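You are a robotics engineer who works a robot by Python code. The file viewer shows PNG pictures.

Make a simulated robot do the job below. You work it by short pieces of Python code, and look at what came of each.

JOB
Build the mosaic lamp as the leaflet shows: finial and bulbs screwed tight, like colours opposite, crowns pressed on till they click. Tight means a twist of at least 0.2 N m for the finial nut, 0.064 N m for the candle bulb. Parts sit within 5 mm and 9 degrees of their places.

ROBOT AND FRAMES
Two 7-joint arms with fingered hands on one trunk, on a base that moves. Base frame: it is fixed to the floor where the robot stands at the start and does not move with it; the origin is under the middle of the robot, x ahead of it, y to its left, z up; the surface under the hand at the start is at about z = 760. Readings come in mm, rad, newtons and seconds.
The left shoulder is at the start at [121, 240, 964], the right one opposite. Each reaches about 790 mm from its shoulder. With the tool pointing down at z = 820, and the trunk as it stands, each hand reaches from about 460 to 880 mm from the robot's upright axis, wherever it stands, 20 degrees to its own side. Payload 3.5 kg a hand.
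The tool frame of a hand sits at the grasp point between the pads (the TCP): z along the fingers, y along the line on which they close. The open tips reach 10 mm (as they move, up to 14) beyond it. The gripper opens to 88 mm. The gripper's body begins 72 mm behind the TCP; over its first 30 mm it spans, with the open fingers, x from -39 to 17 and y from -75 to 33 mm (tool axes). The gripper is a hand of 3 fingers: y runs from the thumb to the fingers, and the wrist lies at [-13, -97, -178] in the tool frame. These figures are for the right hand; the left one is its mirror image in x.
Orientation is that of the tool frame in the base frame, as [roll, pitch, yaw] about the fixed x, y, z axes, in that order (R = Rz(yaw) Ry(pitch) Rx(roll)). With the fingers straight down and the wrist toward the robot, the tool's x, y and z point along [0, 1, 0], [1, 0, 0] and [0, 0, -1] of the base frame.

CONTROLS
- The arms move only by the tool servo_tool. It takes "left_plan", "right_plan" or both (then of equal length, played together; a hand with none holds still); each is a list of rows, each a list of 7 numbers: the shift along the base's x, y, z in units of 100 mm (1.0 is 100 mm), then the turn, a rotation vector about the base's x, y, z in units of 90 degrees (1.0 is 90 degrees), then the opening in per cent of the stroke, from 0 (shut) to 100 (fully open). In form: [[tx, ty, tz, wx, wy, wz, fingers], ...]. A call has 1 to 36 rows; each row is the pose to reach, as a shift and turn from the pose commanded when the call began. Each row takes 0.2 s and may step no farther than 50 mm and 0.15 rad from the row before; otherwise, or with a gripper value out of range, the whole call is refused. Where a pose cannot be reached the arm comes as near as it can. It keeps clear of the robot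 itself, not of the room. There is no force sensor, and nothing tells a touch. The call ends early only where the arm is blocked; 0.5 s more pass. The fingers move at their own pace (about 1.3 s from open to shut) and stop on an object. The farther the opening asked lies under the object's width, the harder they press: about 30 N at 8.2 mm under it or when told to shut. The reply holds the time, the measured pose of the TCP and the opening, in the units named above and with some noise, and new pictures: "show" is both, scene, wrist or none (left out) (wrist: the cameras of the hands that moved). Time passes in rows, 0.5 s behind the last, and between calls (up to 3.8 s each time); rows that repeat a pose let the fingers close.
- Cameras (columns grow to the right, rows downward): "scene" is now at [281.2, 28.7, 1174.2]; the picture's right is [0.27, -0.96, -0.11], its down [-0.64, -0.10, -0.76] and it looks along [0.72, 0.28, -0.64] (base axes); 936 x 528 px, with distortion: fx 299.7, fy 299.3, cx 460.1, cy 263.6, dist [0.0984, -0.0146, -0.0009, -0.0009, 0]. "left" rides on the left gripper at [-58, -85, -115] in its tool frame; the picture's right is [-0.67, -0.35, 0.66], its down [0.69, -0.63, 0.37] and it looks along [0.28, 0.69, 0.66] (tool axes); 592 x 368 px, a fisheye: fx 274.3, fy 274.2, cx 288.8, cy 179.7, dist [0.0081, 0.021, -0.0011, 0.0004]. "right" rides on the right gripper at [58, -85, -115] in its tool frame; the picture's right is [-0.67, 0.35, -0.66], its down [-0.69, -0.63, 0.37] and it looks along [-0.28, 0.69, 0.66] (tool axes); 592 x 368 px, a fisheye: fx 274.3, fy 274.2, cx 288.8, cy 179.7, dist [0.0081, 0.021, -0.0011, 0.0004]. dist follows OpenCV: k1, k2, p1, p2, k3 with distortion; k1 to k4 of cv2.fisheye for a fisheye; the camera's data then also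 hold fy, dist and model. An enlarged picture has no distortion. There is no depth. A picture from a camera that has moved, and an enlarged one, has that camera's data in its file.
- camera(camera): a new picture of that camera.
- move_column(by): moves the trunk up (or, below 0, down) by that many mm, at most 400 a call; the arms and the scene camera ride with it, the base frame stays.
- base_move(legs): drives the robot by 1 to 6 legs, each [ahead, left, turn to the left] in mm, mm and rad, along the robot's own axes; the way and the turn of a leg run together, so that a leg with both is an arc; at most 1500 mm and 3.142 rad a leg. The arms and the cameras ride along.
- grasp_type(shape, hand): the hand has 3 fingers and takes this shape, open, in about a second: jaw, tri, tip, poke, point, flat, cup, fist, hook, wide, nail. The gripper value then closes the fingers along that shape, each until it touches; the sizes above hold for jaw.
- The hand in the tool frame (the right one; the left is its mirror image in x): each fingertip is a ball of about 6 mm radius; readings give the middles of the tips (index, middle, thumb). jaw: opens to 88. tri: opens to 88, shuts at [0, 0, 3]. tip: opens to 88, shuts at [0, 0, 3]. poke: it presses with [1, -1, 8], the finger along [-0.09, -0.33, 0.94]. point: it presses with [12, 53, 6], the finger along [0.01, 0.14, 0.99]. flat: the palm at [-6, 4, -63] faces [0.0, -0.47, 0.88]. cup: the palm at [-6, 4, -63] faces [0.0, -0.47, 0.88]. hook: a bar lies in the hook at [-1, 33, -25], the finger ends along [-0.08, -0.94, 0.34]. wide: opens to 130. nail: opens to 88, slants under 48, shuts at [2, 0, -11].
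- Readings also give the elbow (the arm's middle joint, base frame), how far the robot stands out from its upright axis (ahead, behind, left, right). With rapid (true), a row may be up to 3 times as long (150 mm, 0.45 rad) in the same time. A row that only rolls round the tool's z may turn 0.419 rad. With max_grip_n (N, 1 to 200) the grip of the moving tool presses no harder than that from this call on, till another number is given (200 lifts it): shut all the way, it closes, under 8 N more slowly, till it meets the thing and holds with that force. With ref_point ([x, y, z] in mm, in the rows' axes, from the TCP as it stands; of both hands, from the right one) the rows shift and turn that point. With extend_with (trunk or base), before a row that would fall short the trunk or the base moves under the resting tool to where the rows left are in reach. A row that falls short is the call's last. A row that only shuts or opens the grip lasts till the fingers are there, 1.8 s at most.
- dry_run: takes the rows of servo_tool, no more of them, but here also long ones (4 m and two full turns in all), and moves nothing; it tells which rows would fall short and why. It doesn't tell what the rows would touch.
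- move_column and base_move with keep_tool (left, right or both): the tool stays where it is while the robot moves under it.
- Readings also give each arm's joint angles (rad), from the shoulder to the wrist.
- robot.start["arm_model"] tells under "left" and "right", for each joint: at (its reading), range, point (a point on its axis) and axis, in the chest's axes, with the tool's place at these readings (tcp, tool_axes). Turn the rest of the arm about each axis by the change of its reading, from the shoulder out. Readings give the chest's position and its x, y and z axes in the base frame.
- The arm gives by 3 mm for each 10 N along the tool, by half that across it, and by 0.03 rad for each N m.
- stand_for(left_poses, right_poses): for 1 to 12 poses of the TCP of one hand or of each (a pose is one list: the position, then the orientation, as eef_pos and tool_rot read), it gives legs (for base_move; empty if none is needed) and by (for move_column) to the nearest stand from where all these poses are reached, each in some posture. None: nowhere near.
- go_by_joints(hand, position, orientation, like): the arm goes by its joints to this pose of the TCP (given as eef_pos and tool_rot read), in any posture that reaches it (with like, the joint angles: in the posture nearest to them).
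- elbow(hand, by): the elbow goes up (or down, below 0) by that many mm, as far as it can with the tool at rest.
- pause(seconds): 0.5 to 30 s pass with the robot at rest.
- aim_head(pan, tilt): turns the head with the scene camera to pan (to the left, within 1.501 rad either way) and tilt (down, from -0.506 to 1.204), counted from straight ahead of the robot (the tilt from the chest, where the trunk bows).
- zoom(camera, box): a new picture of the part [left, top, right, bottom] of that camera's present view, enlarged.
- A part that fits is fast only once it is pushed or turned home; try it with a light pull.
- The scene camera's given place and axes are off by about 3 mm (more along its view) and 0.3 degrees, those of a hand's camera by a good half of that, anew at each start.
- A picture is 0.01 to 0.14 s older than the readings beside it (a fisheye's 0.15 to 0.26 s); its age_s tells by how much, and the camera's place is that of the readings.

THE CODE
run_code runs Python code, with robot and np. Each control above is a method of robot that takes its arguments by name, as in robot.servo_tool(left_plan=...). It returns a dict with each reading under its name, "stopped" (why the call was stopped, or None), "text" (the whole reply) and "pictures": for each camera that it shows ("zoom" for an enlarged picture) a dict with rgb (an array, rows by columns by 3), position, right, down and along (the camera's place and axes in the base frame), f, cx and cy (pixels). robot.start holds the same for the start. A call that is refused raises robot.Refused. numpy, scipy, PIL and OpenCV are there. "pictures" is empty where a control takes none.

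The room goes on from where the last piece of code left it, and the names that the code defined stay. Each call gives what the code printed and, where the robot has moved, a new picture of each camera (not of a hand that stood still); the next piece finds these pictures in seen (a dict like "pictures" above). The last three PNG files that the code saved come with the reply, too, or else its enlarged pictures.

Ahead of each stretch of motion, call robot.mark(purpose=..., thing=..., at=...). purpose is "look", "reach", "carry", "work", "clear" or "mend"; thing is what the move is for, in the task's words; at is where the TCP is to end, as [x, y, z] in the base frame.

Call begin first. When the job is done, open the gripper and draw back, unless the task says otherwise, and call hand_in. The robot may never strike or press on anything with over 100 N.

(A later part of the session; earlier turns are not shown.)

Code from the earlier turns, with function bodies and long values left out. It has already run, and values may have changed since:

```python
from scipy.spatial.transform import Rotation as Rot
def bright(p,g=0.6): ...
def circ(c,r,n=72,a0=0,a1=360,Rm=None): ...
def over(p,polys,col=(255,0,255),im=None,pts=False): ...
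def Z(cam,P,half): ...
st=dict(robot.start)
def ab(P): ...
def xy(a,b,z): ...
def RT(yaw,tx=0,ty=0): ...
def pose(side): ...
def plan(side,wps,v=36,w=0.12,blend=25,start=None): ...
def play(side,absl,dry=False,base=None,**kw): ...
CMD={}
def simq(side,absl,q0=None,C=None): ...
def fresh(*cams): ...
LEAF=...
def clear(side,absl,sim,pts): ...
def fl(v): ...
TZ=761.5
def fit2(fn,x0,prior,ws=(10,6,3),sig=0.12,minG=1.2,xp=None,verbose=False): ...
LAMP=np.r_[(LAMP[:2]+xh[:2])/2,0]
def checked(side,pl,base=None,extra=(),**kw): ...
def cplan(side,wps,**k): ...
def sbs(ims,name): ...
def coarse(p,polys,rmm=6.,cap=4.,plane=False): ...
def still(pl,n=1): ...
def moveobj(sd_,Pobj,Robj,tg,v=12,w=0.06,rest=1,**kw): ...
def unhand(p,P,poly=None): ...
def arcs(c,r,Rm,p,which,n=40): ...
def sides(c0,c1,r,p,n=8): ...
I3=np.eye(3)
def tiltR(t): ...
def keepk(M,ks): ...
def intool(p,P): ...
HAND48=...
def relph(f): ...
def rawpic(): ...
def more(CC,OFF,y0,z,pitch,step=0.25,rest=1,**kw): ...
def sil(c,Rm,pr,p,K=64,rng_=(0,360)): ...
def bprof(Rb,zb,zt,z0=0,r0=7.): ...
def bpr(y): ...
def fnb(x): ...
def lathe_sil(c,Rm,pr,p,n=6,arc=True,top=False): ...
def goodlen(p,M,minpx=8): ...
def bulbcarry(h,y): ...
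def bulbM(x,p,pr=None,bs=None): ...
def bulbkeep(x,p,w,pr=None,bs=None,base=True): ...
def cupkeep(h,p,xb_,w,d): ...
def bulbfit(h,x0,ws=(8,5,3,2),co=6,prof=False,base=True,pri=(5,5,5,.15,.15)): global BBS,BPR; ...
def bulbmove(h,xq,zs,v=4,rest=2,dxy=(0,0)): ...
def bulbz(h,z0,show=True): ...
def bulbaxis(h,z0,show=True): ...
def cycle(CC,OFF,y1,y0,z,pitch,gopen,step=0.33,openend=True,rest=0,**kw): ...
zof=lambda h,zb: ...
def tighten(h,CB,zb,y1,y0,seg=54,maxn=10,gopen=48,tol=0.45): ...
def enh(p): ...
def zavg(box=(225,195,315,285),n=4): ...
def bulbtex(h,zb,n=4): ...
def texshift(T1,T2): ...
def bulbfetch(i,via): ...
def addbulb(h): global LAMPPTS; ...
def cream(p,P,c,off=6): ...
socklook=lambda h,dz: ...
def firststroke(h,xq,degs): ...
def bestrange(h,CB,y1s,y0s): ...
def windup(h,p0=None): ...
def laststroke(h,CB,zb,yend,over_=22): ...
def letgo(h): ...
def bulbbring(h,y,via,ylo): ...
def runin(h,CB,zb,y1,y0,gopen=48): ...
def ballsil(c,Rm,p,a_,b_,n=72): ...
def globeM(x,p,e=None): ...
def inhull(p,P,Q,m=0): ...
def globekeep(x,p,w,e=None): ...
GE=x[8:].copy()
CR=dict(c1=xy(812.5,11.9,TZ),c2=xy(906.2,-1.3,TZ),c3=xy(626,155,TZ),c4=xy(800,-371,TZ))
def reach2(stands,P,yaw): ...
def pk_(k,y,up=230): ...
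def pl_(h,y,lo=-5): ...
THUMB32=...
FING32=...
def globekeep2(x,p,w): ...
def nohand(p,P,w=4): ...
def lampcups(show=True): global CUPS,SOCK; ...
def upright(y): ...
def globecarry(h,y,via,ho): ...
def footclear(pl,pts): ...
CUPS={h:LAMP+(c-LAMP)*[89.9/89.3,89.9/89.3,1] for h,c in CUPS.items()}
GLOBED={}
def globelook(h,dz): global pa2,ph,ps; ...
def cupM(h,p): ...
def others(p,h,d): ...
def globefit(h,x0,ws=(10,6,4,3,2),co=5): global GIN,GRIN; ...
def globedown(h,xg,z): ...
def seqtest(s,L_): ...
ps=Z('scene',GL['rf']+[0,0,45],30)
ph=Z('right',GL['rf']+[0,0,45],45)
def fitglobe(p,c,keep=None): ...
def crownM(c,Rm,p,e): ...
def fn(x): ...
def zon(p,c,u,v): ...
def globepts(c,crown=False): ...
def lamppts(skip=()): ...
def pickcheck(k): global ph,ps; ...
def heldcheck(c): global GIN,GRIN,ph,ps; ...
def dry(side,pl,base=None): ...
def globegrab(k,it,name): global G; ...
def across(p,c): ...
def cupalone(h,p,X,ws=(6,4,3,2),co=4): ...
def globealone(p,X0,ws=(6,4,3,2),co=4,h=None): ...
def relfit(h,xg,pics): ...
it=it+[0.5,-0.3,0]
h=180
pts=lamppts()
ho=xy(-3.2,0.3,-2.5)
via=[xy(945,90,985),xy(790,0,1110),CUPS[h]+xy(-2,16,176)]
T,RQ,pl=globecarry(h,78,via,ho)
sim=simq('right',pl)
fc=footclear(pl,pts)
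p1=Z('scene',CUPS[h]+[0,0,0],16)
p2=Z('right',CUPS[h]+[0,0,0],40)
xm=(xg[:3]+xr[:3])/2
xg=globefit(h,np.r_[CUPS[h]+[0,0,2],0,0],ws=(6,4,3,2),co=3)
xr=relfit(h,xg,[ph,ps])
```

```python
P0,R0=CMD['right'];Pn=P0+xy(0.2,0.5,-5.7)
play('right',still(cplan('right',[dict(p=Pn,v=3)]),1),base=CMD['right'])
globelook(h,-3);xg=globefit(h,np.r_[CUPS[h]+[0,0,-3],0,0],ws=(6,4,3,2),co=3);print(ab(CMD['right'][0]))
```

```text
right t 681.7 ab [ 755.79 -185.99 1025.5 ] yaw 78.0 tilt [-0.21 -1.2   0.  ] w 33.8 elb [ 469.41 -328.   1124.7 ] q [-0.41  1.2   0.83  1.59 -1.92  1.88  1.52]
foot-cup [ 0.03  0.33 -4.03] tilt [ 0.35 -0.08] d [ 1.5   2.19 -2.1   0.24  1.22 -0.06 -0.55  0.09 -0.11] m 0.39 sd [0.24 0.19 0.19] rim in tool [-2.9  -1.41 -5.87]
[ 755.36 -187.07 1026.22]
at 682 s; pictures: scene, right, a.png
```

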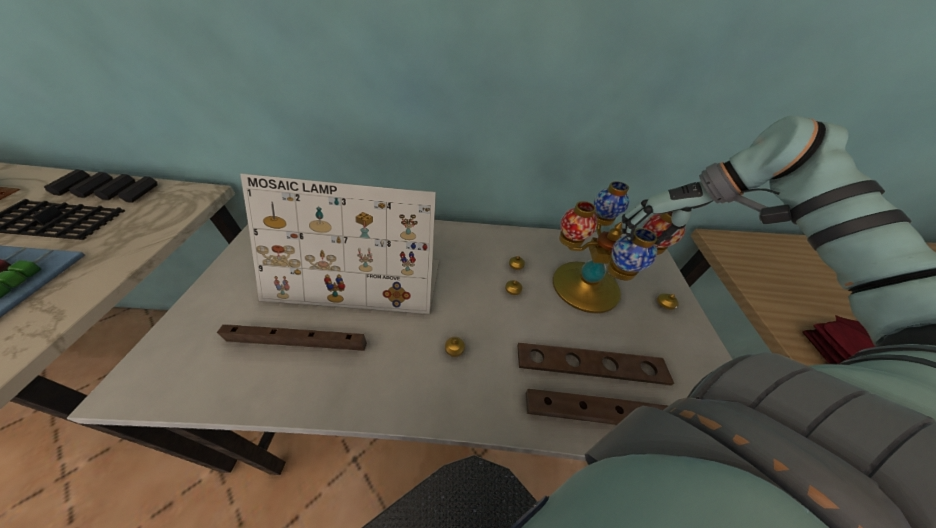

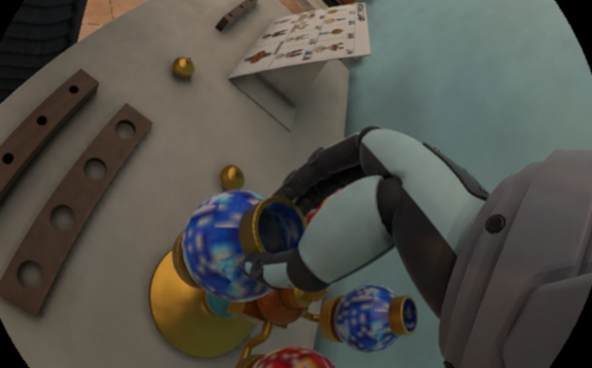

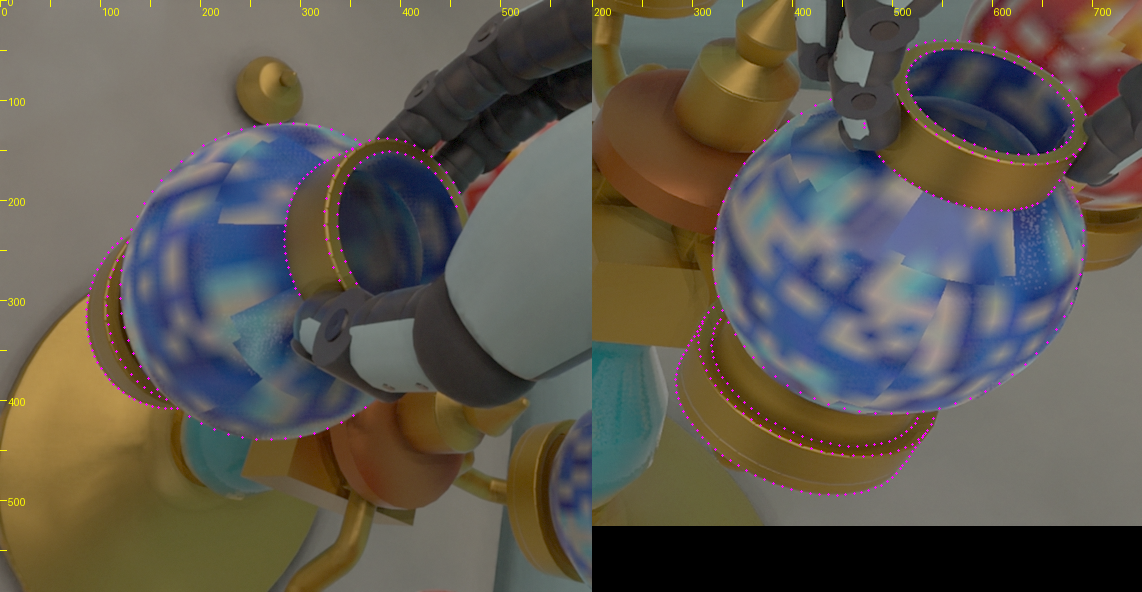

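```python
P0,R0=CMD['right'];Pn=P0+xy(0,0,-8.6)
play('right',still(cplan('right',[dict(p=Pn,v=4.5)]),1),base=CMD['right'])
globelook(h,-11);xg=globefit(h,np.r_[CUPS[h]+[0,0,-11],0,0],ws=(6,4,3,2),co=3);print(ab(CMD['right'][0]))
p=Z('scene',LAMP+[0,0,TZ+10-LAMP[2]],32);c=np.r_[LAMP[:2],TZ]
over(p,[circ(c,r_) for r_ in(70,80,90)],pts=True).save('b.png');print(LAMP)
```

```text
right t 682.8 ab [ 754.97 -186.41 1018.6 ] yaw 78.0 tilt [-0.21 -1.2   0.  ] w 33.8 elb [ 468.84 -325.19 1116.9 ] q [-0.38  1.17  0.81  1.59 -1.96  1.89  1.51]
foot-cup [ -0.44  -0.52 -10.88] tilt [ 0.02 -0.52] d [ 0.55 -0.33 -1.01  0.44  0.36 -0.41  0.14  0.44  0.09] m 0.36 sd [0.28 0.2  0.18] rim in tool [-2.96 -0.59 -5.12]
[ 755.36 -187.07 1017.62]
[870.17  11.68   0.  ]
at 683 s; pictures: scene, right, a.png, b.png
```

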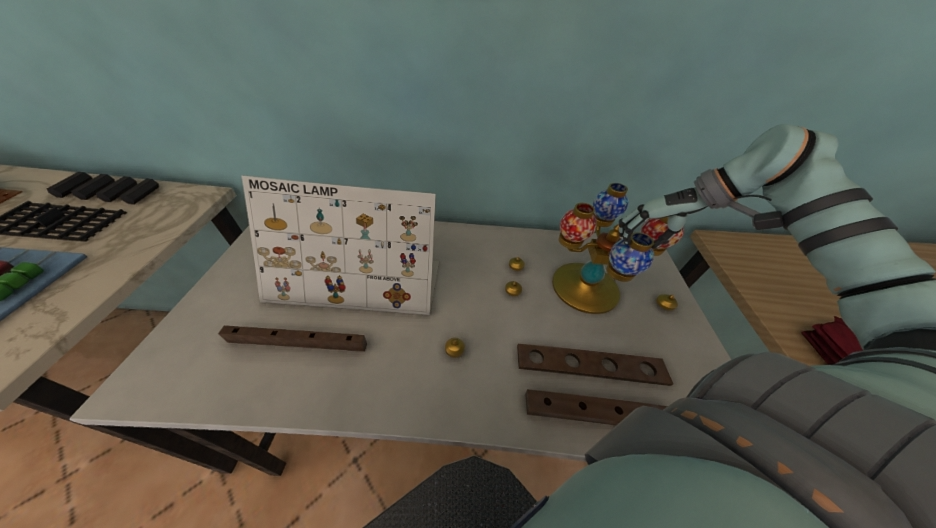

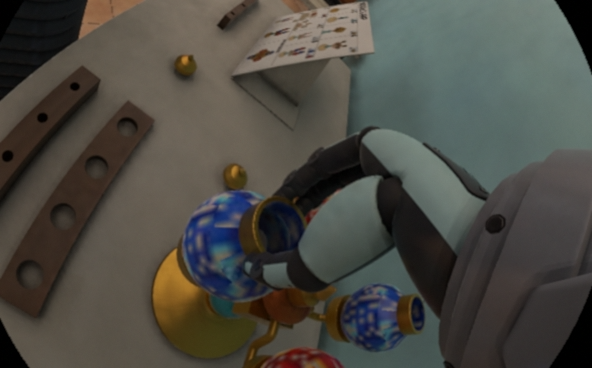

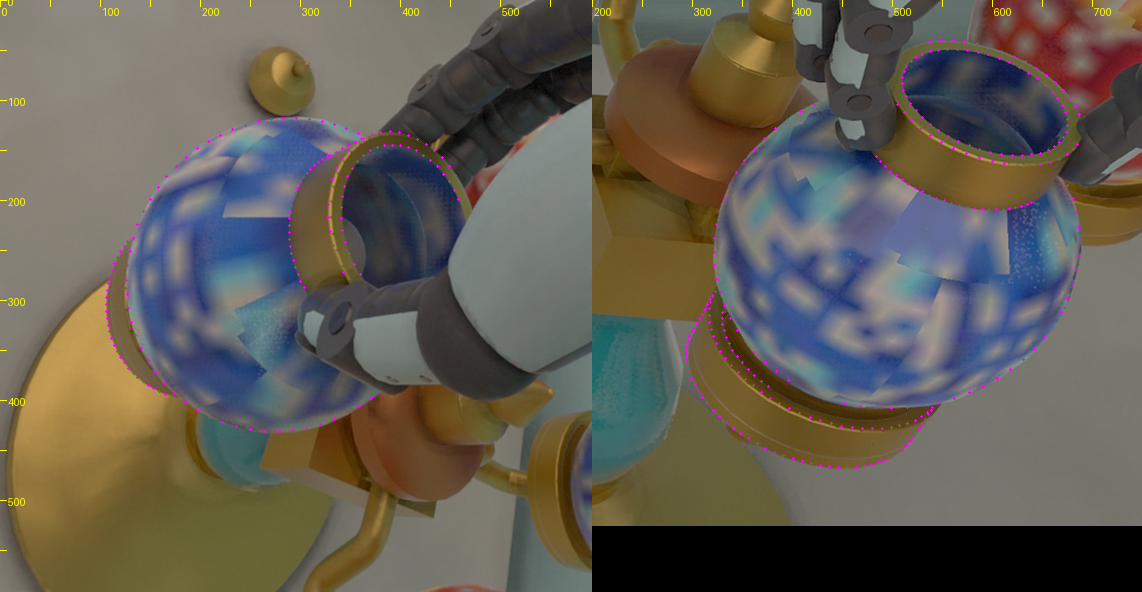

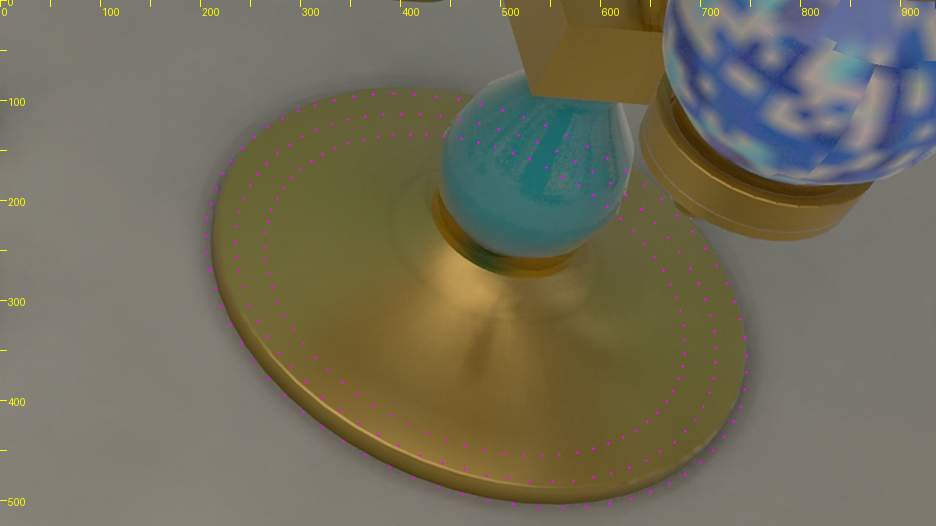

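```python
GLOBED[180]=1
fresh('scene')
ks=['c1','c2','c3','c4']
PC={k:Z('scene',CR[k]+[0,0,20],14 if k!='c4' else 17) for k in ks}
CP_=dict(R=22.4,z0=7.3,z1=16.5,r2=14.5,z2=23.5,r3=4.,z3=27.,rk=5.6,zk=33.2,zt=42.)
def crownL(c,Rm,p,e=None):
    e=e or CP_;zz=Rm[:,2]
    body=sil(c,Rm,[[e['R'],e['z0']],[e['R'],e['z1']],[e['r2'],e['z2']],[e['r3'],e['z3']]],p,K=72)
    knob=sil(c,Rm,[[3.2,e['zk']-4],[e['rk'],e['zk']],[0.7,e['zt']]],p,K=28)
    return [body,arcs(c+e['z1']*zz,e['R'],Rm,p,'near',n=36),knob]
def crownK(c,Rm,p,w,e=None):
    M=crownL(c,Rm,p,e);k0=~inhull(p,M[0],M[2],w+1);k1=np.ones(36,bool);k1[:3]=False;k1[-3:]=False
    return [k0,k1,np.ones(28,bool)]
for k in ks:
    d=coarse(PC[k],crownL(CR[k],I3,PC[k]),12 if k=='c4' else 3,plane=True);print(k,ab(d));CR[k]=CR[k]+d
names=['R','z1','r2','z2','rk','zk','zt']
def ee(x): e=dict(CP_);e.update(dict(zip(names,x[8:])));return e
x=np.r_[np.concatenate([CR[k][:2] for k in ks]),[CP_[n] for n in names]]
for w in(8,5,3):
    KK={k:crownK(np.r_[x[2*i:2*i+2],TZ],I3,PC[k],w,ee(x)) for i,k in enumerate(ks)}
    fn=lambda x:[(PC[k],l_) for i,k in enumerate(ks) for l_ in keepk(crownL(np.r_[x[2*i:2*i+2],TZ],I3,PC[k],ee(x)),KK[k])]
    x,m,sd=fit2(fn,x,[5]*8+[1,2,3,3,1,2,2],ws=(w,),minG=0.4)
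print(x[8:],m,sd);CP_=ee(x)
for i,k in enumerate(ks): CR[k]=np.r_[x[2*i:2*i+2],TZ];print(k,ab(CR[k]))
M=fn(x);sbs([over(PC[k],[l_ for q,l_ in M if q is PC[k]],pts=True).crop((250,60,690,526)) for k in ks],'a.png')
```

```text
c1 [-0.28  0.46  0.  ]
c2 [-0.31  0.32  0.  ]
c3 [-0.28  1.18  0.  ]
c4 [11.98 -9.65  0.  ]
[22.36 16.3  15.12 23.93  5.6  32.9  41.52] 0.25709522308840005 [0.13 0.07 0.14 0.07 0.09 0.07 0.14 0.09 0.04 0.13 2.01 2.02 0.06 0.19 0.18]
c1 [812.72  12.56 761.5 ]
c2 [906.27  -0.78 761.5 ]
c3 [624.38 156.9  761.5 ]
c4 [ 812.23 -380.84  761.5 ]
at 683 s; pictures: a.png
```

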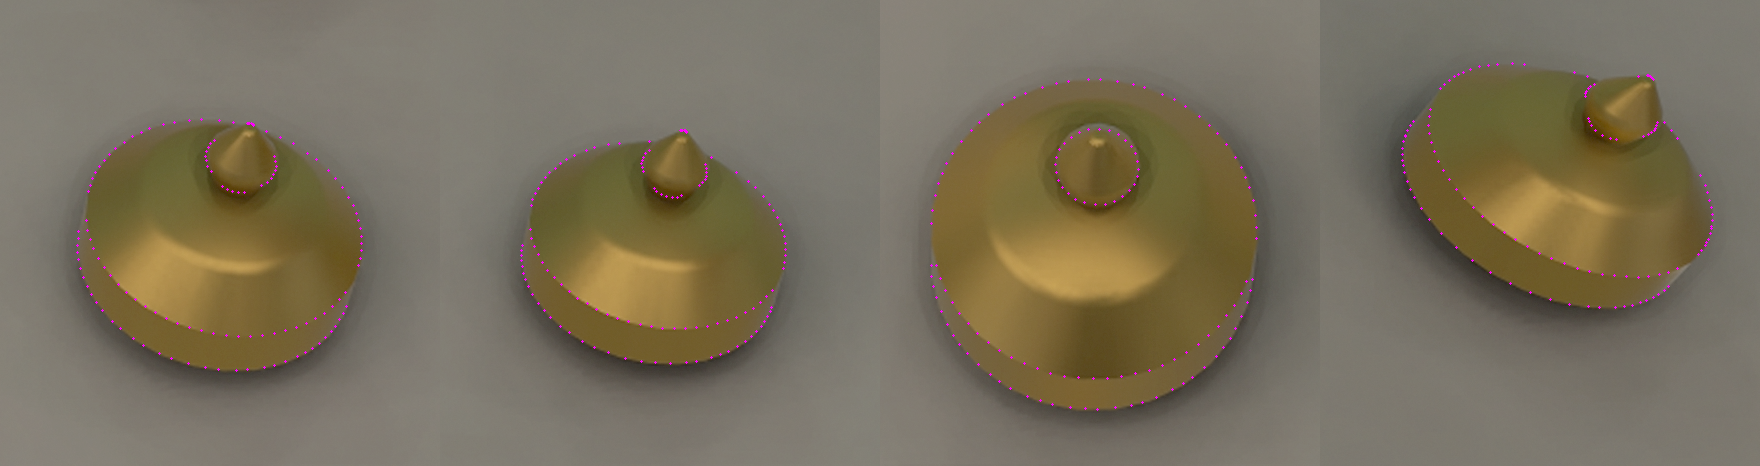

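```python
pts=lamppts()
def handpts(g=66):
    o=g*0.88/2+6
    P=[[x_,y_,z_] for x_ in(-15,11) for (y_,z_) in((o+6,2),(o+12,-20),(o+10,-45),(45,-65),(33,-85))]+[[x_,y_,z_] for x_ in(-10,10) for (y_,z_) in((-o-6,2),(-o-12,-20),(-o-12,-45))]+[[x_,y_,z_] for x_ in(-39,17) for y_ in(-75,-20,33) for z_ in(-72,-102)]
    return np.array(P,float)
def handclear(pl,pts,g=66):
    H_=handpts(g);return [int(np.linalg.norm((p+H_@R_.T)[:,None]-pts[None],axis=2).min()) for p,R_,g_ in pl]
CT=np.array([-1.5,-0.3,13.8])   # crown's foot in the tool frame
P0,R0=CMD['right']
for yp in(15,25,35,45,55,65):
    Rg=RT(yp);G=CR['c4']+xy(-2,0.3,0)-Rg@CT
    rel=[(P0,R0,72)]
    pl=rel+plan('right',[dict(p=P0+[0,0,45],v=20),dict(p=xy(765,-350,1058),R=RT(78+0.6*(yp-78))),dict(p=G+xy(-15,-15,190),R=Rg,g=68),dict(p=G+[0,0,75]),dict(p=G,v=25)],v=36,start=rel[0])
    sim=simq('right',pl)
    print(yp,len(pl),dry('right',pl+[(G+[0,0,270],Rg,0),(CUPS[270]+[0,0,125],RT(60),0),(CUPS[270]+[0,0,80],RT(60),0)]),sim[-1][0],clear('right',pl[4:],sim[4:],pts),min(handclear(pl[4:],pts)))
```

```text
15 21 every row is in reach [-0.04  0.84  0.91  0.74 -2.36  1.19  1.83] [193. 103.  63.  90.] 36
25 19 every row is in reach [ 0.03  0.94  0.86  0.52 -2.24  1.26  1.51] [174. 110.  66. 103.] 36
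35 19 right hand would fall short: row 18, 19 (row 18: the arm is stretched; short by 10.0 mm and 0.0 rad; another posture of the arm reaches the last pose; with extend_with the robot looks for a place from which the rows are in reach) [ 0.11  1.03  0.79  0.3  -2.17  1.36  1.21] [151. 110.  68. 114.] 36
45 19 right hand would fall short: row 16, 17, 18, 19, 20 (row 16: the arm is stretched; short by 10.0 mm and 0.0 rad; another posture of the arm reaches the last pose; with extend_with the robot looks for a place from which the rows are in reach) [ 0.18  0.95  1.3   0.41 -2.82  1.57  0.99] [150. 108.  69. 124.] 36
55 19 right hand would fall short: row 14, 15, 16, 17, 18, 19, 20 (row 14: the arm is stretched; short by 8.0 mm and 0.0 rad; another posture of the arm reaches the last pose; with extend_with the robot looks for a place from which the rows are in reach) [ 0.2   0.99  1.25  0.34 -2.83  1.63  0.81] [148. 105.  69. 132.] 35
65 19 right hand would fall short: row 12, 13, 14, 15, 16, 17, 18, 19, 20 (row 12: the arm is stretched; short by 11.0 mm and 0.0 rad; another posture of the arm reaches the last pose; with extend_with the robot looks for a place from which the rows are in reach) [ 0.21  1.03  1.18  0.27 -2.83  1.68  0.64] [147. 100.  68. 140.] 35
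at 683 s; pictures: scene
```

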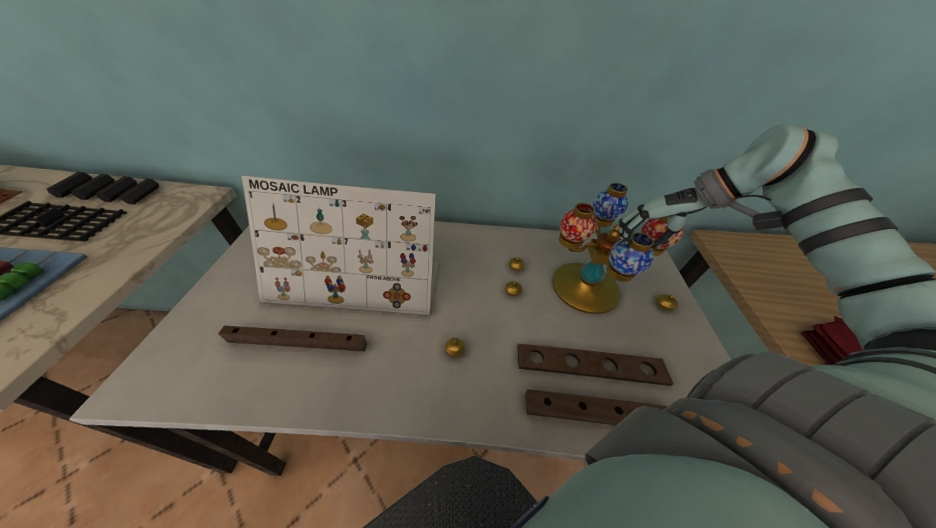

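```python
yp=18;Rg=RT(yp);G=CR['c4']+xy(-2,0.3,0)-Rg@CT
P0,R0=CMD['right']
robot.mark(purpose='clear',thing='blue globe',at=fl(P0+[0,0,45]))
rel=[(P0,R0,72)]
pl=rel+plan('right',[dict(p=P0+[0,0,47],v=20),dict(p=xy(765,-350,1058),R=RT(78+0.6*(yp-78))),dict(p=G+xy(-15,-15,190),R=Rg,g=68),dict(p=G+[0,0,80]),dict(p=G+[0,0,28],v=25)],v=34,start=rel[0])
t=dry('right',pl+[(G,Rg,0)]);print(t,handclear(pl,pts))
assert t.startswith('every')
play('right',pl[:4],base=CMD['right'])
robot.mark(purpose='reach',thing='crown',at=fl(G))
checked('right',still(pl[4:],2))
def crowncheck(k,ho=np.zeros(3)):
    global ph,ps
    fresh('right','scene');c=CR[k];ph=Z('right',c+[0,0,22],60);ps=Z('scene',c+[0,0,30],24)
    x=c+coarse(ph,crownL(c,I3,ph),6,plane=True)
    for w in(8,5,3,2):
        kk=[k_&unhand(ph,l_,HAND48)&nohand(ph,l_,w+1) for k_,l_ in zip(crownK(x,I3,ph,w),crownL(x,I3,ph))]
        fn=lambda x:[(ph,l_) for l_ in keepk(crownL(x,I3,ph),kk)]
        x,m,sd=fit2(fn,x,[5,5,1.0],ws=(w,),minG=0.4,xp=np.r_[x[:2],c[2]-0.8])
    it=intool(ph,x);print('crown-model',ab(x-c),'in tool',it,'m',m,sd)
    sbs([over(ph,[l_ for q,l_ in fn(x)],pts=True),over(ps,crownL(c,I3,ps),pts=True).crop((200,0,750,526))],'a.png');return it
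it=crowncheck('c4')
```

```text
every row is in reach [19, 21, 26, 37, 38, 37, 46, 45, 50, 50, 44, 46, 50, 49, 45, 41, 47, 48, 51]
right t 685.2 ab [ 754.62 -191.36 1059.7 ] yaw 77.0 tilt [-0.21 -1.26  0.  ] w 61.5 elb [ 474.84 -328.05 1137.1 ] q [-0.42  1.24  0.9   1.58 -1.93  1.95  1.53]
right t 688.9 ab [ 810.09 -378.2   803.2 ] yaw 18.1 tilt [-0.15  0.11 -0.  ] w 59.5 elb [ 481.87 -267.34 1026.4 ] q [-0.1   0.88  0.89  0.82 -2.31  1.26  1.83]
crown-model [-0.88 -1.52 -1.11] in tool [-5.05 -0.57 42.1 ] m 0.25034719459746013 [0.28 0.08 0.42]
at 689 s; pictures: scene, right, a.png
```

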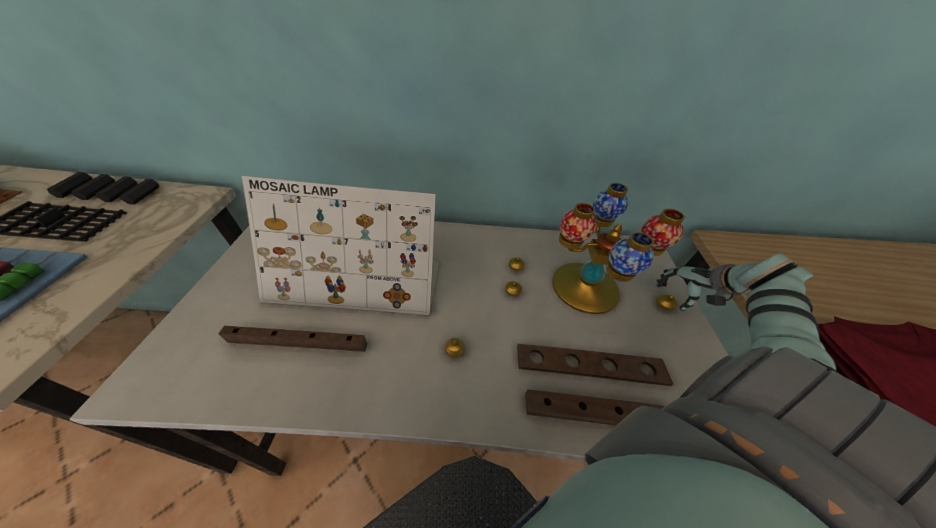

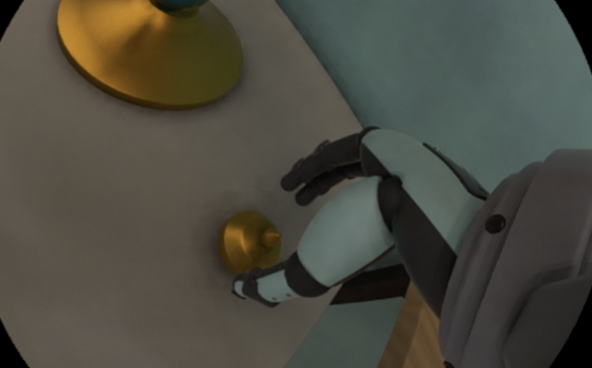

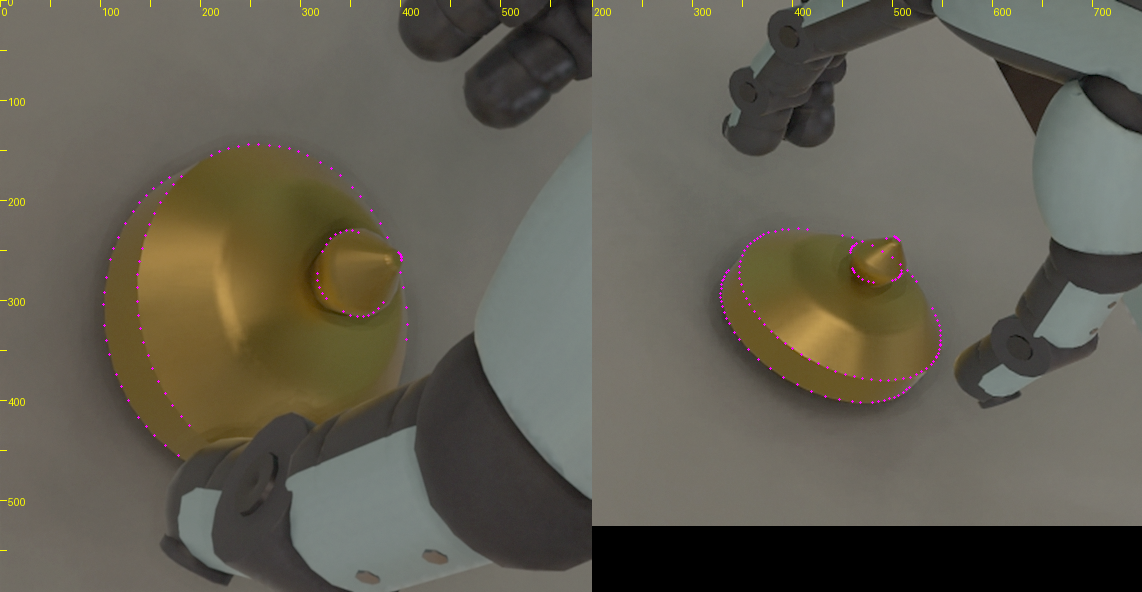

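```python
c=CR['c4'];x=c+xy(-.9,-1.5,-1.1)
for w in(5,3,2):
    kk=[k_&unhand(ph,l_,HAND48)&nohand(ph,l_,w+1) for k_,l_ in zip(crownK(x,I3,ph,w),crownL(x,I3,ph))]
    fn=lambda x:[(ph,l_) for l_ in keepk(crownL(x,I3,ph),kk)]
    x,m,sd=fit2(fn,x,[15,15,15],ws=(w,),minG=0.4)
print(ab(x-c),intool(ph,x),m,sd)
print({k:v for k,v in st.items() if 'right' in k})
```

```text
[-0.81 -1.53 -1.22] [-5.09 -0.5  42.21] 0.252992942137398 [0.3  0.08 0.46]
{'right_eef_pos': [875.3, -182.0, 803.2], 'right_tool_rot': [3.139, -0.002, 2.118], 'right_grip_width': 59.5, 'right_shape': 'jaw', 'right_fingertips': [[4.6, 35.7, 4.1], [-9.8, 35.7, 2.8], [0.2, -36.8, 1.8]], 'right_joint angles': [-0.098, 0.876, 0.885, 0.822, -2.309, 1.265, 1.827], 'right_elbow': [530.4, -149.5, 1026.4], "right joints allow a turn about the tool's z of": [0.698, -0.175]}
at 689 s; pictures: none, as the robot has not moved
```

```python
CT=np.array([-1.5,-0.3,14.2])
def crownheld(c,x0=None,show=True):
    global ph,ps,CIN,CRIN
    fresh('right','scene');ph=Z('right',c+[0,0,22],62);ps=Z('scene',c+[0,0,22],20)
    x=np.r_[c,0,0,0,0,0]
    def kp(X,p,w):
        Rm=tiltR(X[3:5]);M=crownL(X[:3],Rm,p);kk=crownK(X[:3],Rm,p,w)
        return [k_&nohand(p,l_,w+1)&(unhand(p,l_,THUMB32) if p is ph else True) for k_,l_ in zip(kk,M)]
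    for p in(ps,ph):
        X=np.r_[x[:3],0,0];d=coarse(p,keepk(crownL(X[:3],I3,p),kp(X,p,3)),6)
        if p is ps: x[:3]+=d
        else: x[5:8]=-d
    xp=np.r_[x[:3],np.zeros(5)]
    for w in(8,5,3,2):
        KK=[kp(np.r_[x[:3]-d,x[3:5]],p,w) for p,d in((ph,x[5:8]),(ps,np.zeros(3)))]
        fn=lambda x:[(p,l_) for (p,d),kk in zip(((ph,x[5:8]),(ps,np.zeros(3))),KK) for l_ in keepk(crownL(x[:3]-d,tiltR(x[3:5]),p),kk)]
        x,m,sd=fit2(fn,x,[5,5,5,.15,.15,2,2,1.5],ws=(w,),minG=0.4,xp=xp)
    CIN=intool(ph,x[:3]-x[5:8]);CRIN=pose('right')[1].T@tiltR(x[3:5])
    print('crown',ab(x[:3]-c),'tilt',np.degrees(x[3:5]),'d',x[5:],'m %.2f'%m,'CIN',CIN,'band mid in tool',CIN+CRIN[:,2]*11.8,st['right_fingertips'])
    M=fn(x);sbs([over(p,[l_ for q,l_ in M if q is p],pts=True).crop(b) for p,b in((ph,(0,0,592,592)),(ps,(200,0,750,526)))],'a.png');return x
def crowngrab(k,it,n=8):
    global G
    P0,R0=CMD['right'];G=P0+R0@(it-CT);print(ab(G))
    robot.mark(purpose='reach',thing='crown',at=fl(G))
    pl=cplan('right',[dict(p=G,v=11)]);checked('right',still(pl,1)+[(G,R0,0)],max_grip_n=n)
    robot.mark(purpose='carry',thing='crown',at=fl(G+[0,0,24]))
    play('right',still(cplan('right',[dict(p=G+[0,0,24],v=8)]),1),base=CMD['right'])
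    return crownheld(CR[k]+[0,0,23.5])
xh=crowngrab('c4',it+[0.4,0,0])
```

```text
[ 810.77 -382.1   775.4 ]
right t 692.1 ab [ 809.94 -380.12  775.4 ] yaw 18.0 tilt [-0.03  0.11 -0.  ] w 37.9 elb [ 495.18 -261.03 1030.4 ] q [-0.02  0.89  0.88  0.64 -2.27  1.2   1.71]
right t 693.4 ab [ 810.65 -382.34  799.4 ] yaw 18.1 tilt [0.03 0.17 0.  ] w 38.0 elb [ 487.14 -267.66 1029.2 ] q [-0.07  0.88  0.91  0.78 -2.33  1.27  1.79]
crown [ 0.32 -2.99 -0.51] tilt [1.33 0.78] d [-0.11  0.62 -0.19] m 0.25 CIN [-3.    0.89 15.08] band mid in tool [-3.28  0.87  3.29] [[5.1, 24.2, 3.1], [-8.7, 24.9, 3.7], [-0.2, -27.4, 2.8]]
at 693 s; pictures: scene, right, a.png
```

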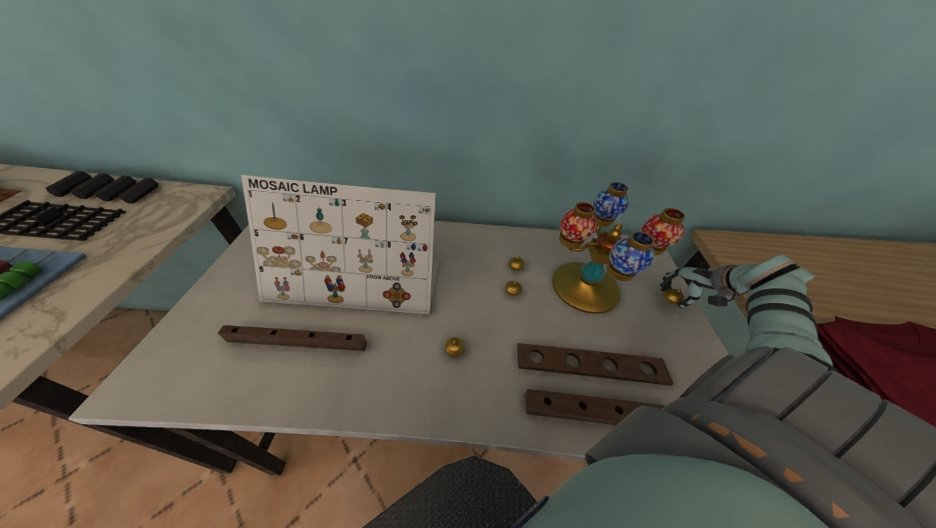

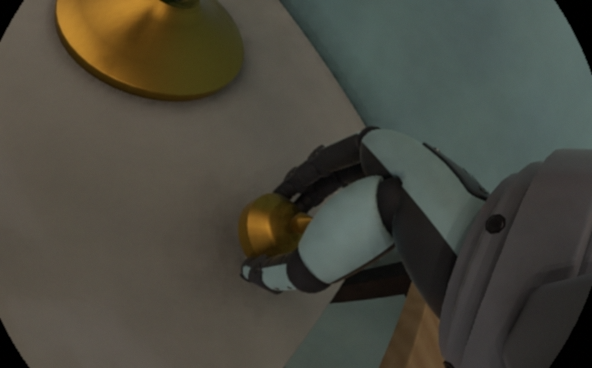

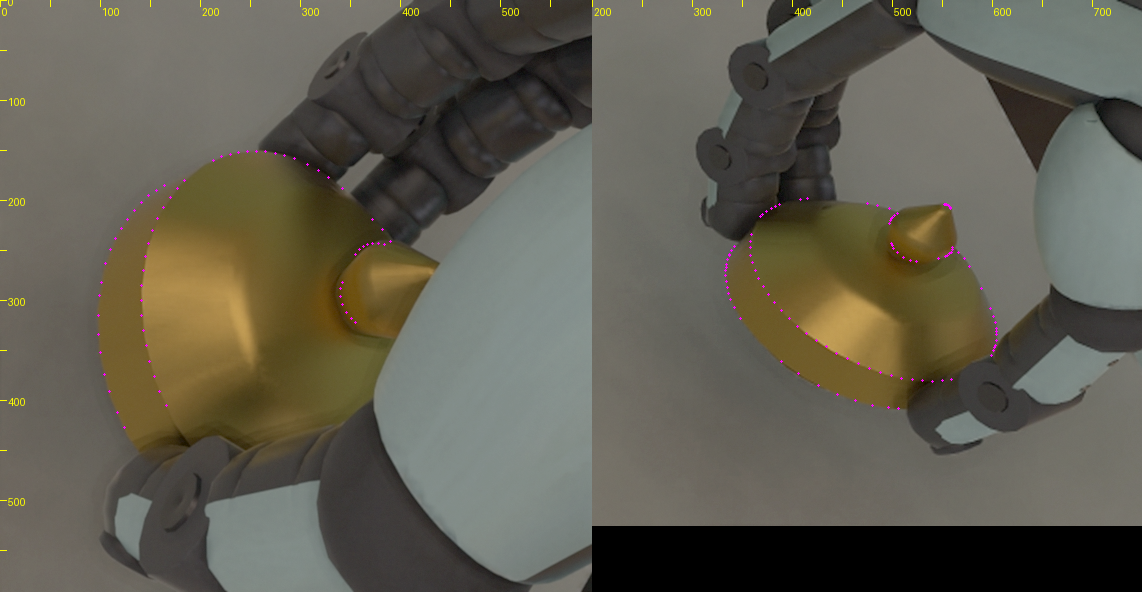

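```python
NECK={}
def neckM(c,p,Rm=I3):
    "c: middle of the neck's top"
    zz=Rm[:,2];hh=GE[5]-GE[4]
    return [circ(c,GE[2],n=48,Rm=Rm),circ(c,GE[3],n=48,Rm=Rm),arcs(c-hh*zz,GE[2],Rm,p,'near')]+sides(c-hh*zz,c,GE[2],p,n=6)
def necks(hs=(0,90,180,270)):
    fresh('scene');ims=[]
    for h in hs:
        c=CUPS[h]+[0,0,-11+GE[5]];p=Z('scene',c-[0,0,6],14);x=(c+coarse(p,neckM(c,p),4,plane=True))[:2]
        for w in(6,4,3):
            fn=lambda x:[(p,l_) for l_ in neckM(np.r_[x,c[2]],p)]
            x,m,sd=fit2(fn,x,[5,5],ws=(w,),minG=0.4)
        NECK[h]=np.r_[x,c[2]];print(h,ab(NECK[h]),ab(NECK[h]-c),m);ims.append(over(p,[l_ for _,l_ in fn(x)],pts=True).crop((250,60,690,466)))
    sbs(ims,'a.png')
necks()
def crowncarry(h,y,via,ho,hz=6.5):
    R_=RT(y);z=R_@CRIN[:,2];RQ=Rot.from_rotvec(np.cross(z,[0,0,1.])).as_matrix()@R_
    T=NECK[h]+ho+[0,0,hz]-RQ@CIN
    return T,RQ,cplan('right',[dict(p=v) for v in via[:-1]]+[dict(p=via[-1],R=RQ),dict(p=T+[0,0,16],v=20),dict(p=T,v=9)],v=34)
h=270;ho=xy(-1.8,-1.2,0);pts=lamppts()
def carry2(h,y,y0,via,ho,hz=6.5):
    R_=RT(y);z=R_@CRIN[:,2];RQ=Rot.from_rotvec(np.cross(z,[0,0,1.])).as_matrix()@R_
    T=NECK[h]+ho+[0,0,hz]-RQ@CIN;n=len(via)
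    return T,RQ,cplan('right',[dict(p=v,R=RT(y0+(y-y0)*f)) for v,f in via[:-1]]+[dict(p=via[-1][0],R=RQ),dict(p=T+[0,0,18],v=20),dict(p=T,v=9)],v=34)
for yy in(45,55,65,75,85):
    via=[(xy(800,-395,900),0.1),(xy(800,-385,1050),0.6),(NECK[h]+xy(-8,-20,52),1)]
    T,RQ,pl=carry2(h,yy,18,via,ho);sim=simq('right',pl)
    print(yy,dry('right',pl+[(T-[0,0,30],RQ,0)])[:150],sim[-1][0],clear('right',pl,sim,pts),min(handclear(pl[:-5],pts,45)),len(pl))
print([int(np.linalg.norm(pts-(p+R_@CIN+[0,0,12]),axis=1).min()-23) for p,R_,g in pl])
```

```text
0 [ 938.57 -192.6  1023.09] [-0.9  -2.52  0.  ] 0.4734907286750209
90 [ 849.37  -99.91 1023.09] [-1.77 -1.28  0.  ] 0.5218186276408033
180 [ 759.31 -188.07 1023.09] [-0.39 -1.12  0.  ] 0.7165729759369351
270 [ 845.92 -277.08 1023.09] [-2.1   1.32  0.  ] 0.5120723910872661
45 every row is in reach [-0.21  1.28  0.82  1.2  -2.14  1.76  1.81] [204. 109.  69. 103.] 42 16
55 every row is in reach [-0.16  1.33  0.74  1.07 -2.06  1.84  1.56] [203. 109.  68. 103.] 41 16
65 every row is in reach [-0.09  1.4   0.62  0.93 -2.01  1.94  1.3 ] [204. 110.  68. 104.] 41 15
75 every row is in reach [ 0.05  1.46  0.44  0.77 -2.    2.07  1.01] [203. 109.  68. 104.] 43 16
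85 every row is in reach [ 0.3   1.5   0.18  0.57 -2.1   2.26  0.65] [189. 109.  68. 104.] 41 17
[124, 106, 89, 79, 74, 64, 61, 66, 68, 53, 35, 25, 21, 17, 9, 3, 2]
at 693 s; pictures: scene, a.png
```

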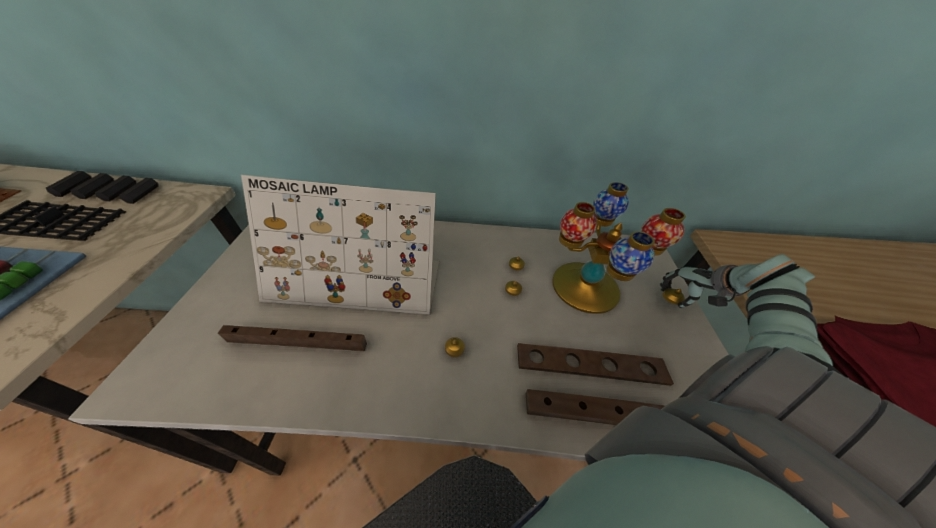

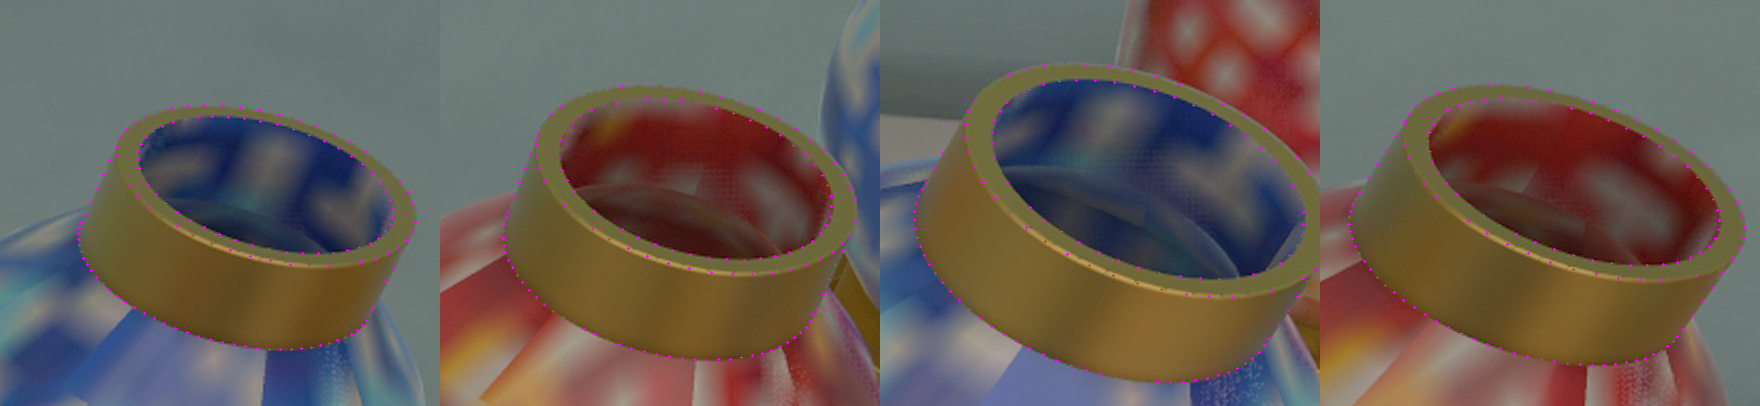

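```python
T,RQ,pl=carry2(h,65,18,via,ho)
robot.mark(purpose='carry',thing='crown',at=fl(T-[0,0,14]))
checked('right',still(pl,2),extra=[(T-[0,0,24],RQ,0)])
def crownlook(h,dz):
    global ph,ps
    fresh('right','scene');c=NECK[h]+[0,0,dz];ph=Z('right',c+[0,0,12],75);ps=Z('scene',c+[0,0,10],19)
crownlook(h,6.5);c=NECK[h]+[0,0,6.5]
sbs([bright(ph,0.6),bright(ps,0.6).crop((150,0,800,526))],'b.png')
sbs([over(p,crownL(c,I3,p)+neckM(NECK[h],p),pts=True).crop(b) for p,b in((ph,(0,0,592,592)),(ps,(150,0,800,526)))],'a.png')
```

```text
right t 696.9 ab [ 841.1  -278.15 1044.5 ] yaw 64.8 tilt [-0.09 -1.43  0.  ] w 38.1 elb [ 533.48 -299.45 1167.9 ] q [-0.12  1.41  0.64  0.94 -1.98  1.93  1.3 ]
at 697 s; pictures: scene, right, b.png, a.png
```

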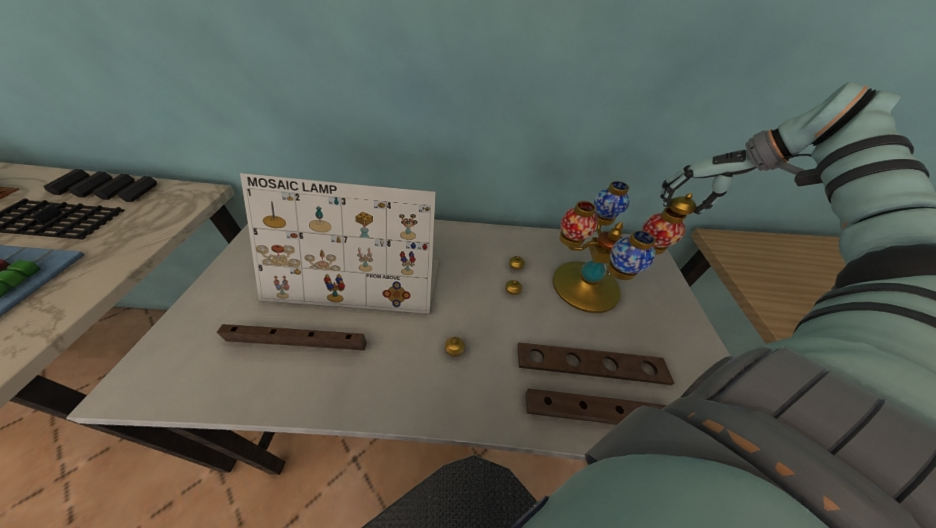

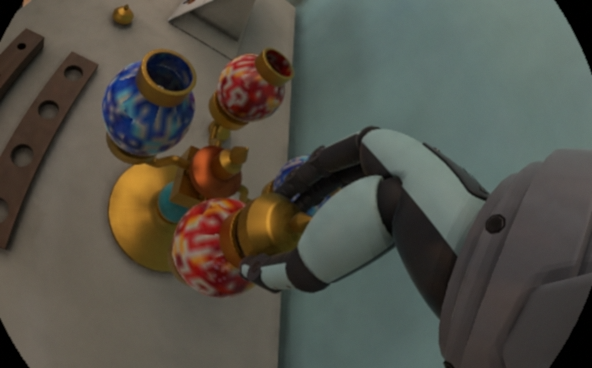

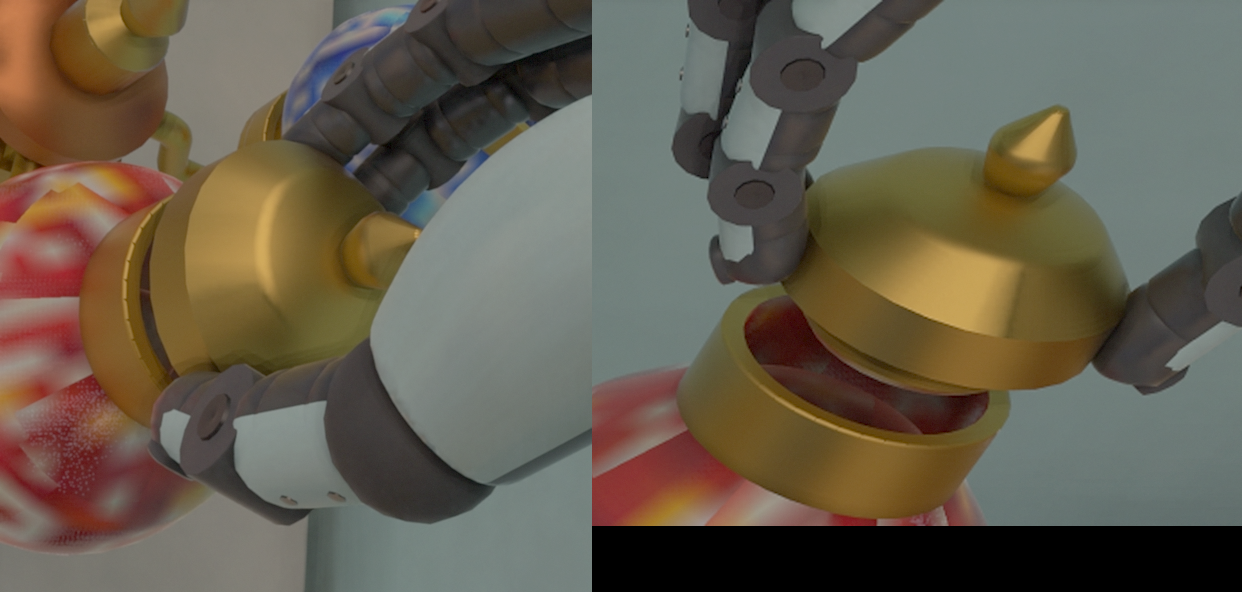

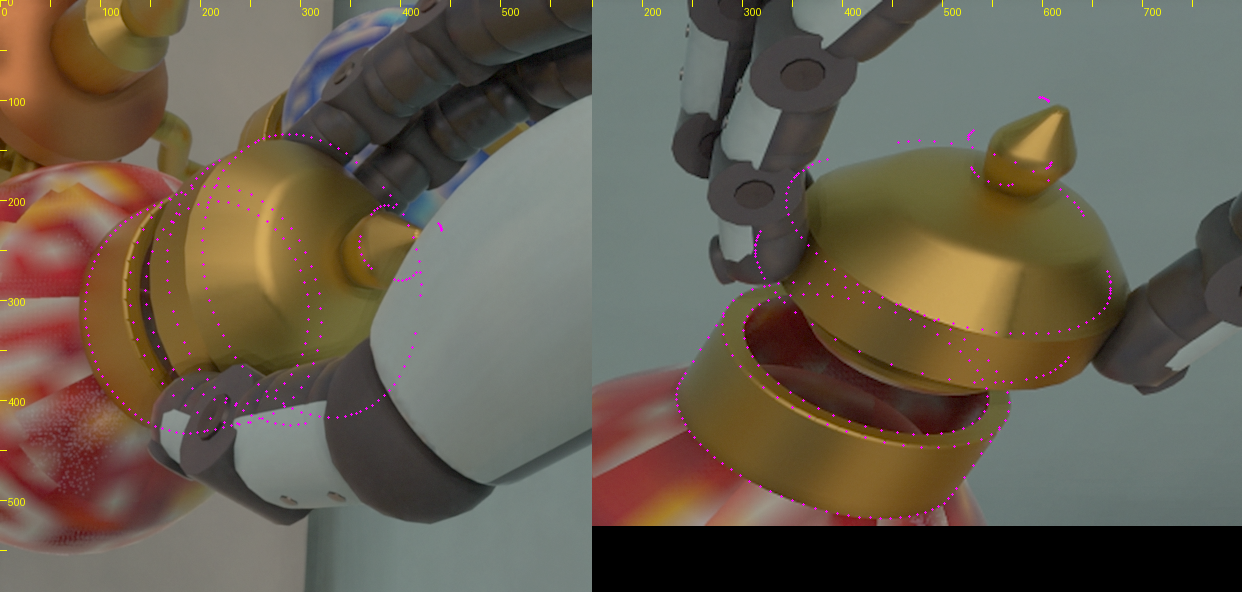

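```python
def neckL(h,p,up=np.zeros(3)):
    c=NECK[h]+up;return neckM(c,p)+[ballsil(c-[0,0,GE[5]-GE[8]],I3,p,GE[6],GE[7])]
def crownfit(h,dz,ws=(8,5,3,2),co=5,x0=None,save='a.png'):
    global CIN,CRIN
    x0=np.r_[NECK[h]+[0,0,dz],0,0] if x0 is None else np.array(x0[:5],float)
    def kc(X,p,w):
        Rm=tiltR(X[3:5]);M=crownL(X[:3],Rm,p);kk=crownK(X[:3],Rm,p,w)
        return [k_&nohand(p,l_,w+1)&(unhand(p,l_,THUMB32) if p is ph else True) for k_,l_ in zip(kk,M)]
    def kn(X,p,d,w):
        Rm=tiltR(X[3:5]);body=np.vstack([crownL(X[:3],Rm,p)[0],circ(X[:3]+Rm[:,2]*max(0,NECK[h][2]-d[2]-X[2]),17,Rm=Rm,n=24)])
        M=[l_-d for l_ in neckL(h,p)];kk=[~inhull(p,l_,body,w+2)&(nohand(p,l_,w+1) if i!=1 else True)&(unhand(p,l_,THUMB32) if p is ph else True) for i,l_ in enumerate(M)]
        kk[5]&=~inhull(p,M[5],np.vstack([M[0],M[2]]),w+2)
        if p is ph: kk[5]&=unhand(p,M[5],FING32)
        else: kk[5][:]=False
        return kk
    d=[]
    for p in(ph,ps):
        dd=-coarse(p,keepk(neckL(h,p),kn(x0,p,np.zeros(3),4)),3);d.append(dd)
    A=[];b=[]
    for p,dd in zip((ph,ps),d):
        X=np.r_[x0[:3]-dd,x0[3:5]];s_=coarse(p,keepk(crownL(X[:3],tiltR(X[3:5]),p),kc(X,p,3)),co);B,v=across(p,X[:3]);A.append(B);b.append(B@s_)
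    x0[:3]+=np.linalg.lstsq(np.vstack(A),np.concatenate(b),rcond=None)[0]
    x=np.r_[x0,d[0],d[1]];xp=np.r_[x0,np.zeros(6)]
    for w in ws:
        KK=[kc(np.r_[x[:3]-dd,x[3:5]],p,w)+kn(np.r_[x[:3]-dd,x[3:5]],p,dd,w) for p,dd in((ph,x[5:8]),(ps,x[8:11]))]
        fn=lambda x:[(p,l_) for p,dd,kk in((ph,x[5:8],KK[0]),(ps,x[8:11],KK[1])) for l_ in keepk(crownL(x[:3]-dd,tiltR(x[3:5]),p)+[l_-dd for l_ in neckL(h,p)],kk)]
        x,m,sd=fit2(fn,x,[5,5,5,.15,.15,2,2,1.5,1,1,1],ws=(w,),minG=0.4,xp=xp)
    CIN=intool(ph,x[:3]-x[5:8]);CRIN=pose('right')[1].T@tiltR(x[3:5])
    print('plug-neck',ab(x[:3]-NECK[h]),'tilt',np.degrees(x[3:5]),'d hand',ab(x[5:8]),'d scene',ab(x[8:11]),'m %.2f'%m,'sd',sd[:3],'band mid in tool',CIN+CRIN[:,2]*11.8,st['right_fingertips'])
    M=fn(x);sbs([over(p,[l_ for q,l_ in M if q is p],pts=True).crop(b) for p,b in((ph,(0,0,592,592)),(ps,(150,0,800,526)))],save);return x
xc=crownfit(h,6.5)
p=Z('scene',xc[:3],9);Rm=tiltR(xc[3:5]);c=xc[:3]-xc[8:11]
over(p,[arcs(c+Rm[:,2]*z_,r_,Rm,p,'near') for r_,z_ in((16,0),(17,1.5),(22.36,7.3))],pts=True).save('b.png')
```

```text
plug-neck [-1.64 -1.91  6.61] tilt [-0.07 -0.08] d hand [ 1.43  0.47 -0.3 ] d scene [ 0.25 -0.23 -0.24] m 0.31 sd [0.16 0.16 0.14] band mid in tool [-2.24  0.06  2.06] [[5.0, 25.2, 2.5], [-9.3, 25.5, 2.6], [-0.2, -27.4, 2.8]]
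at 697 s; pictures: a.png, b.png
```

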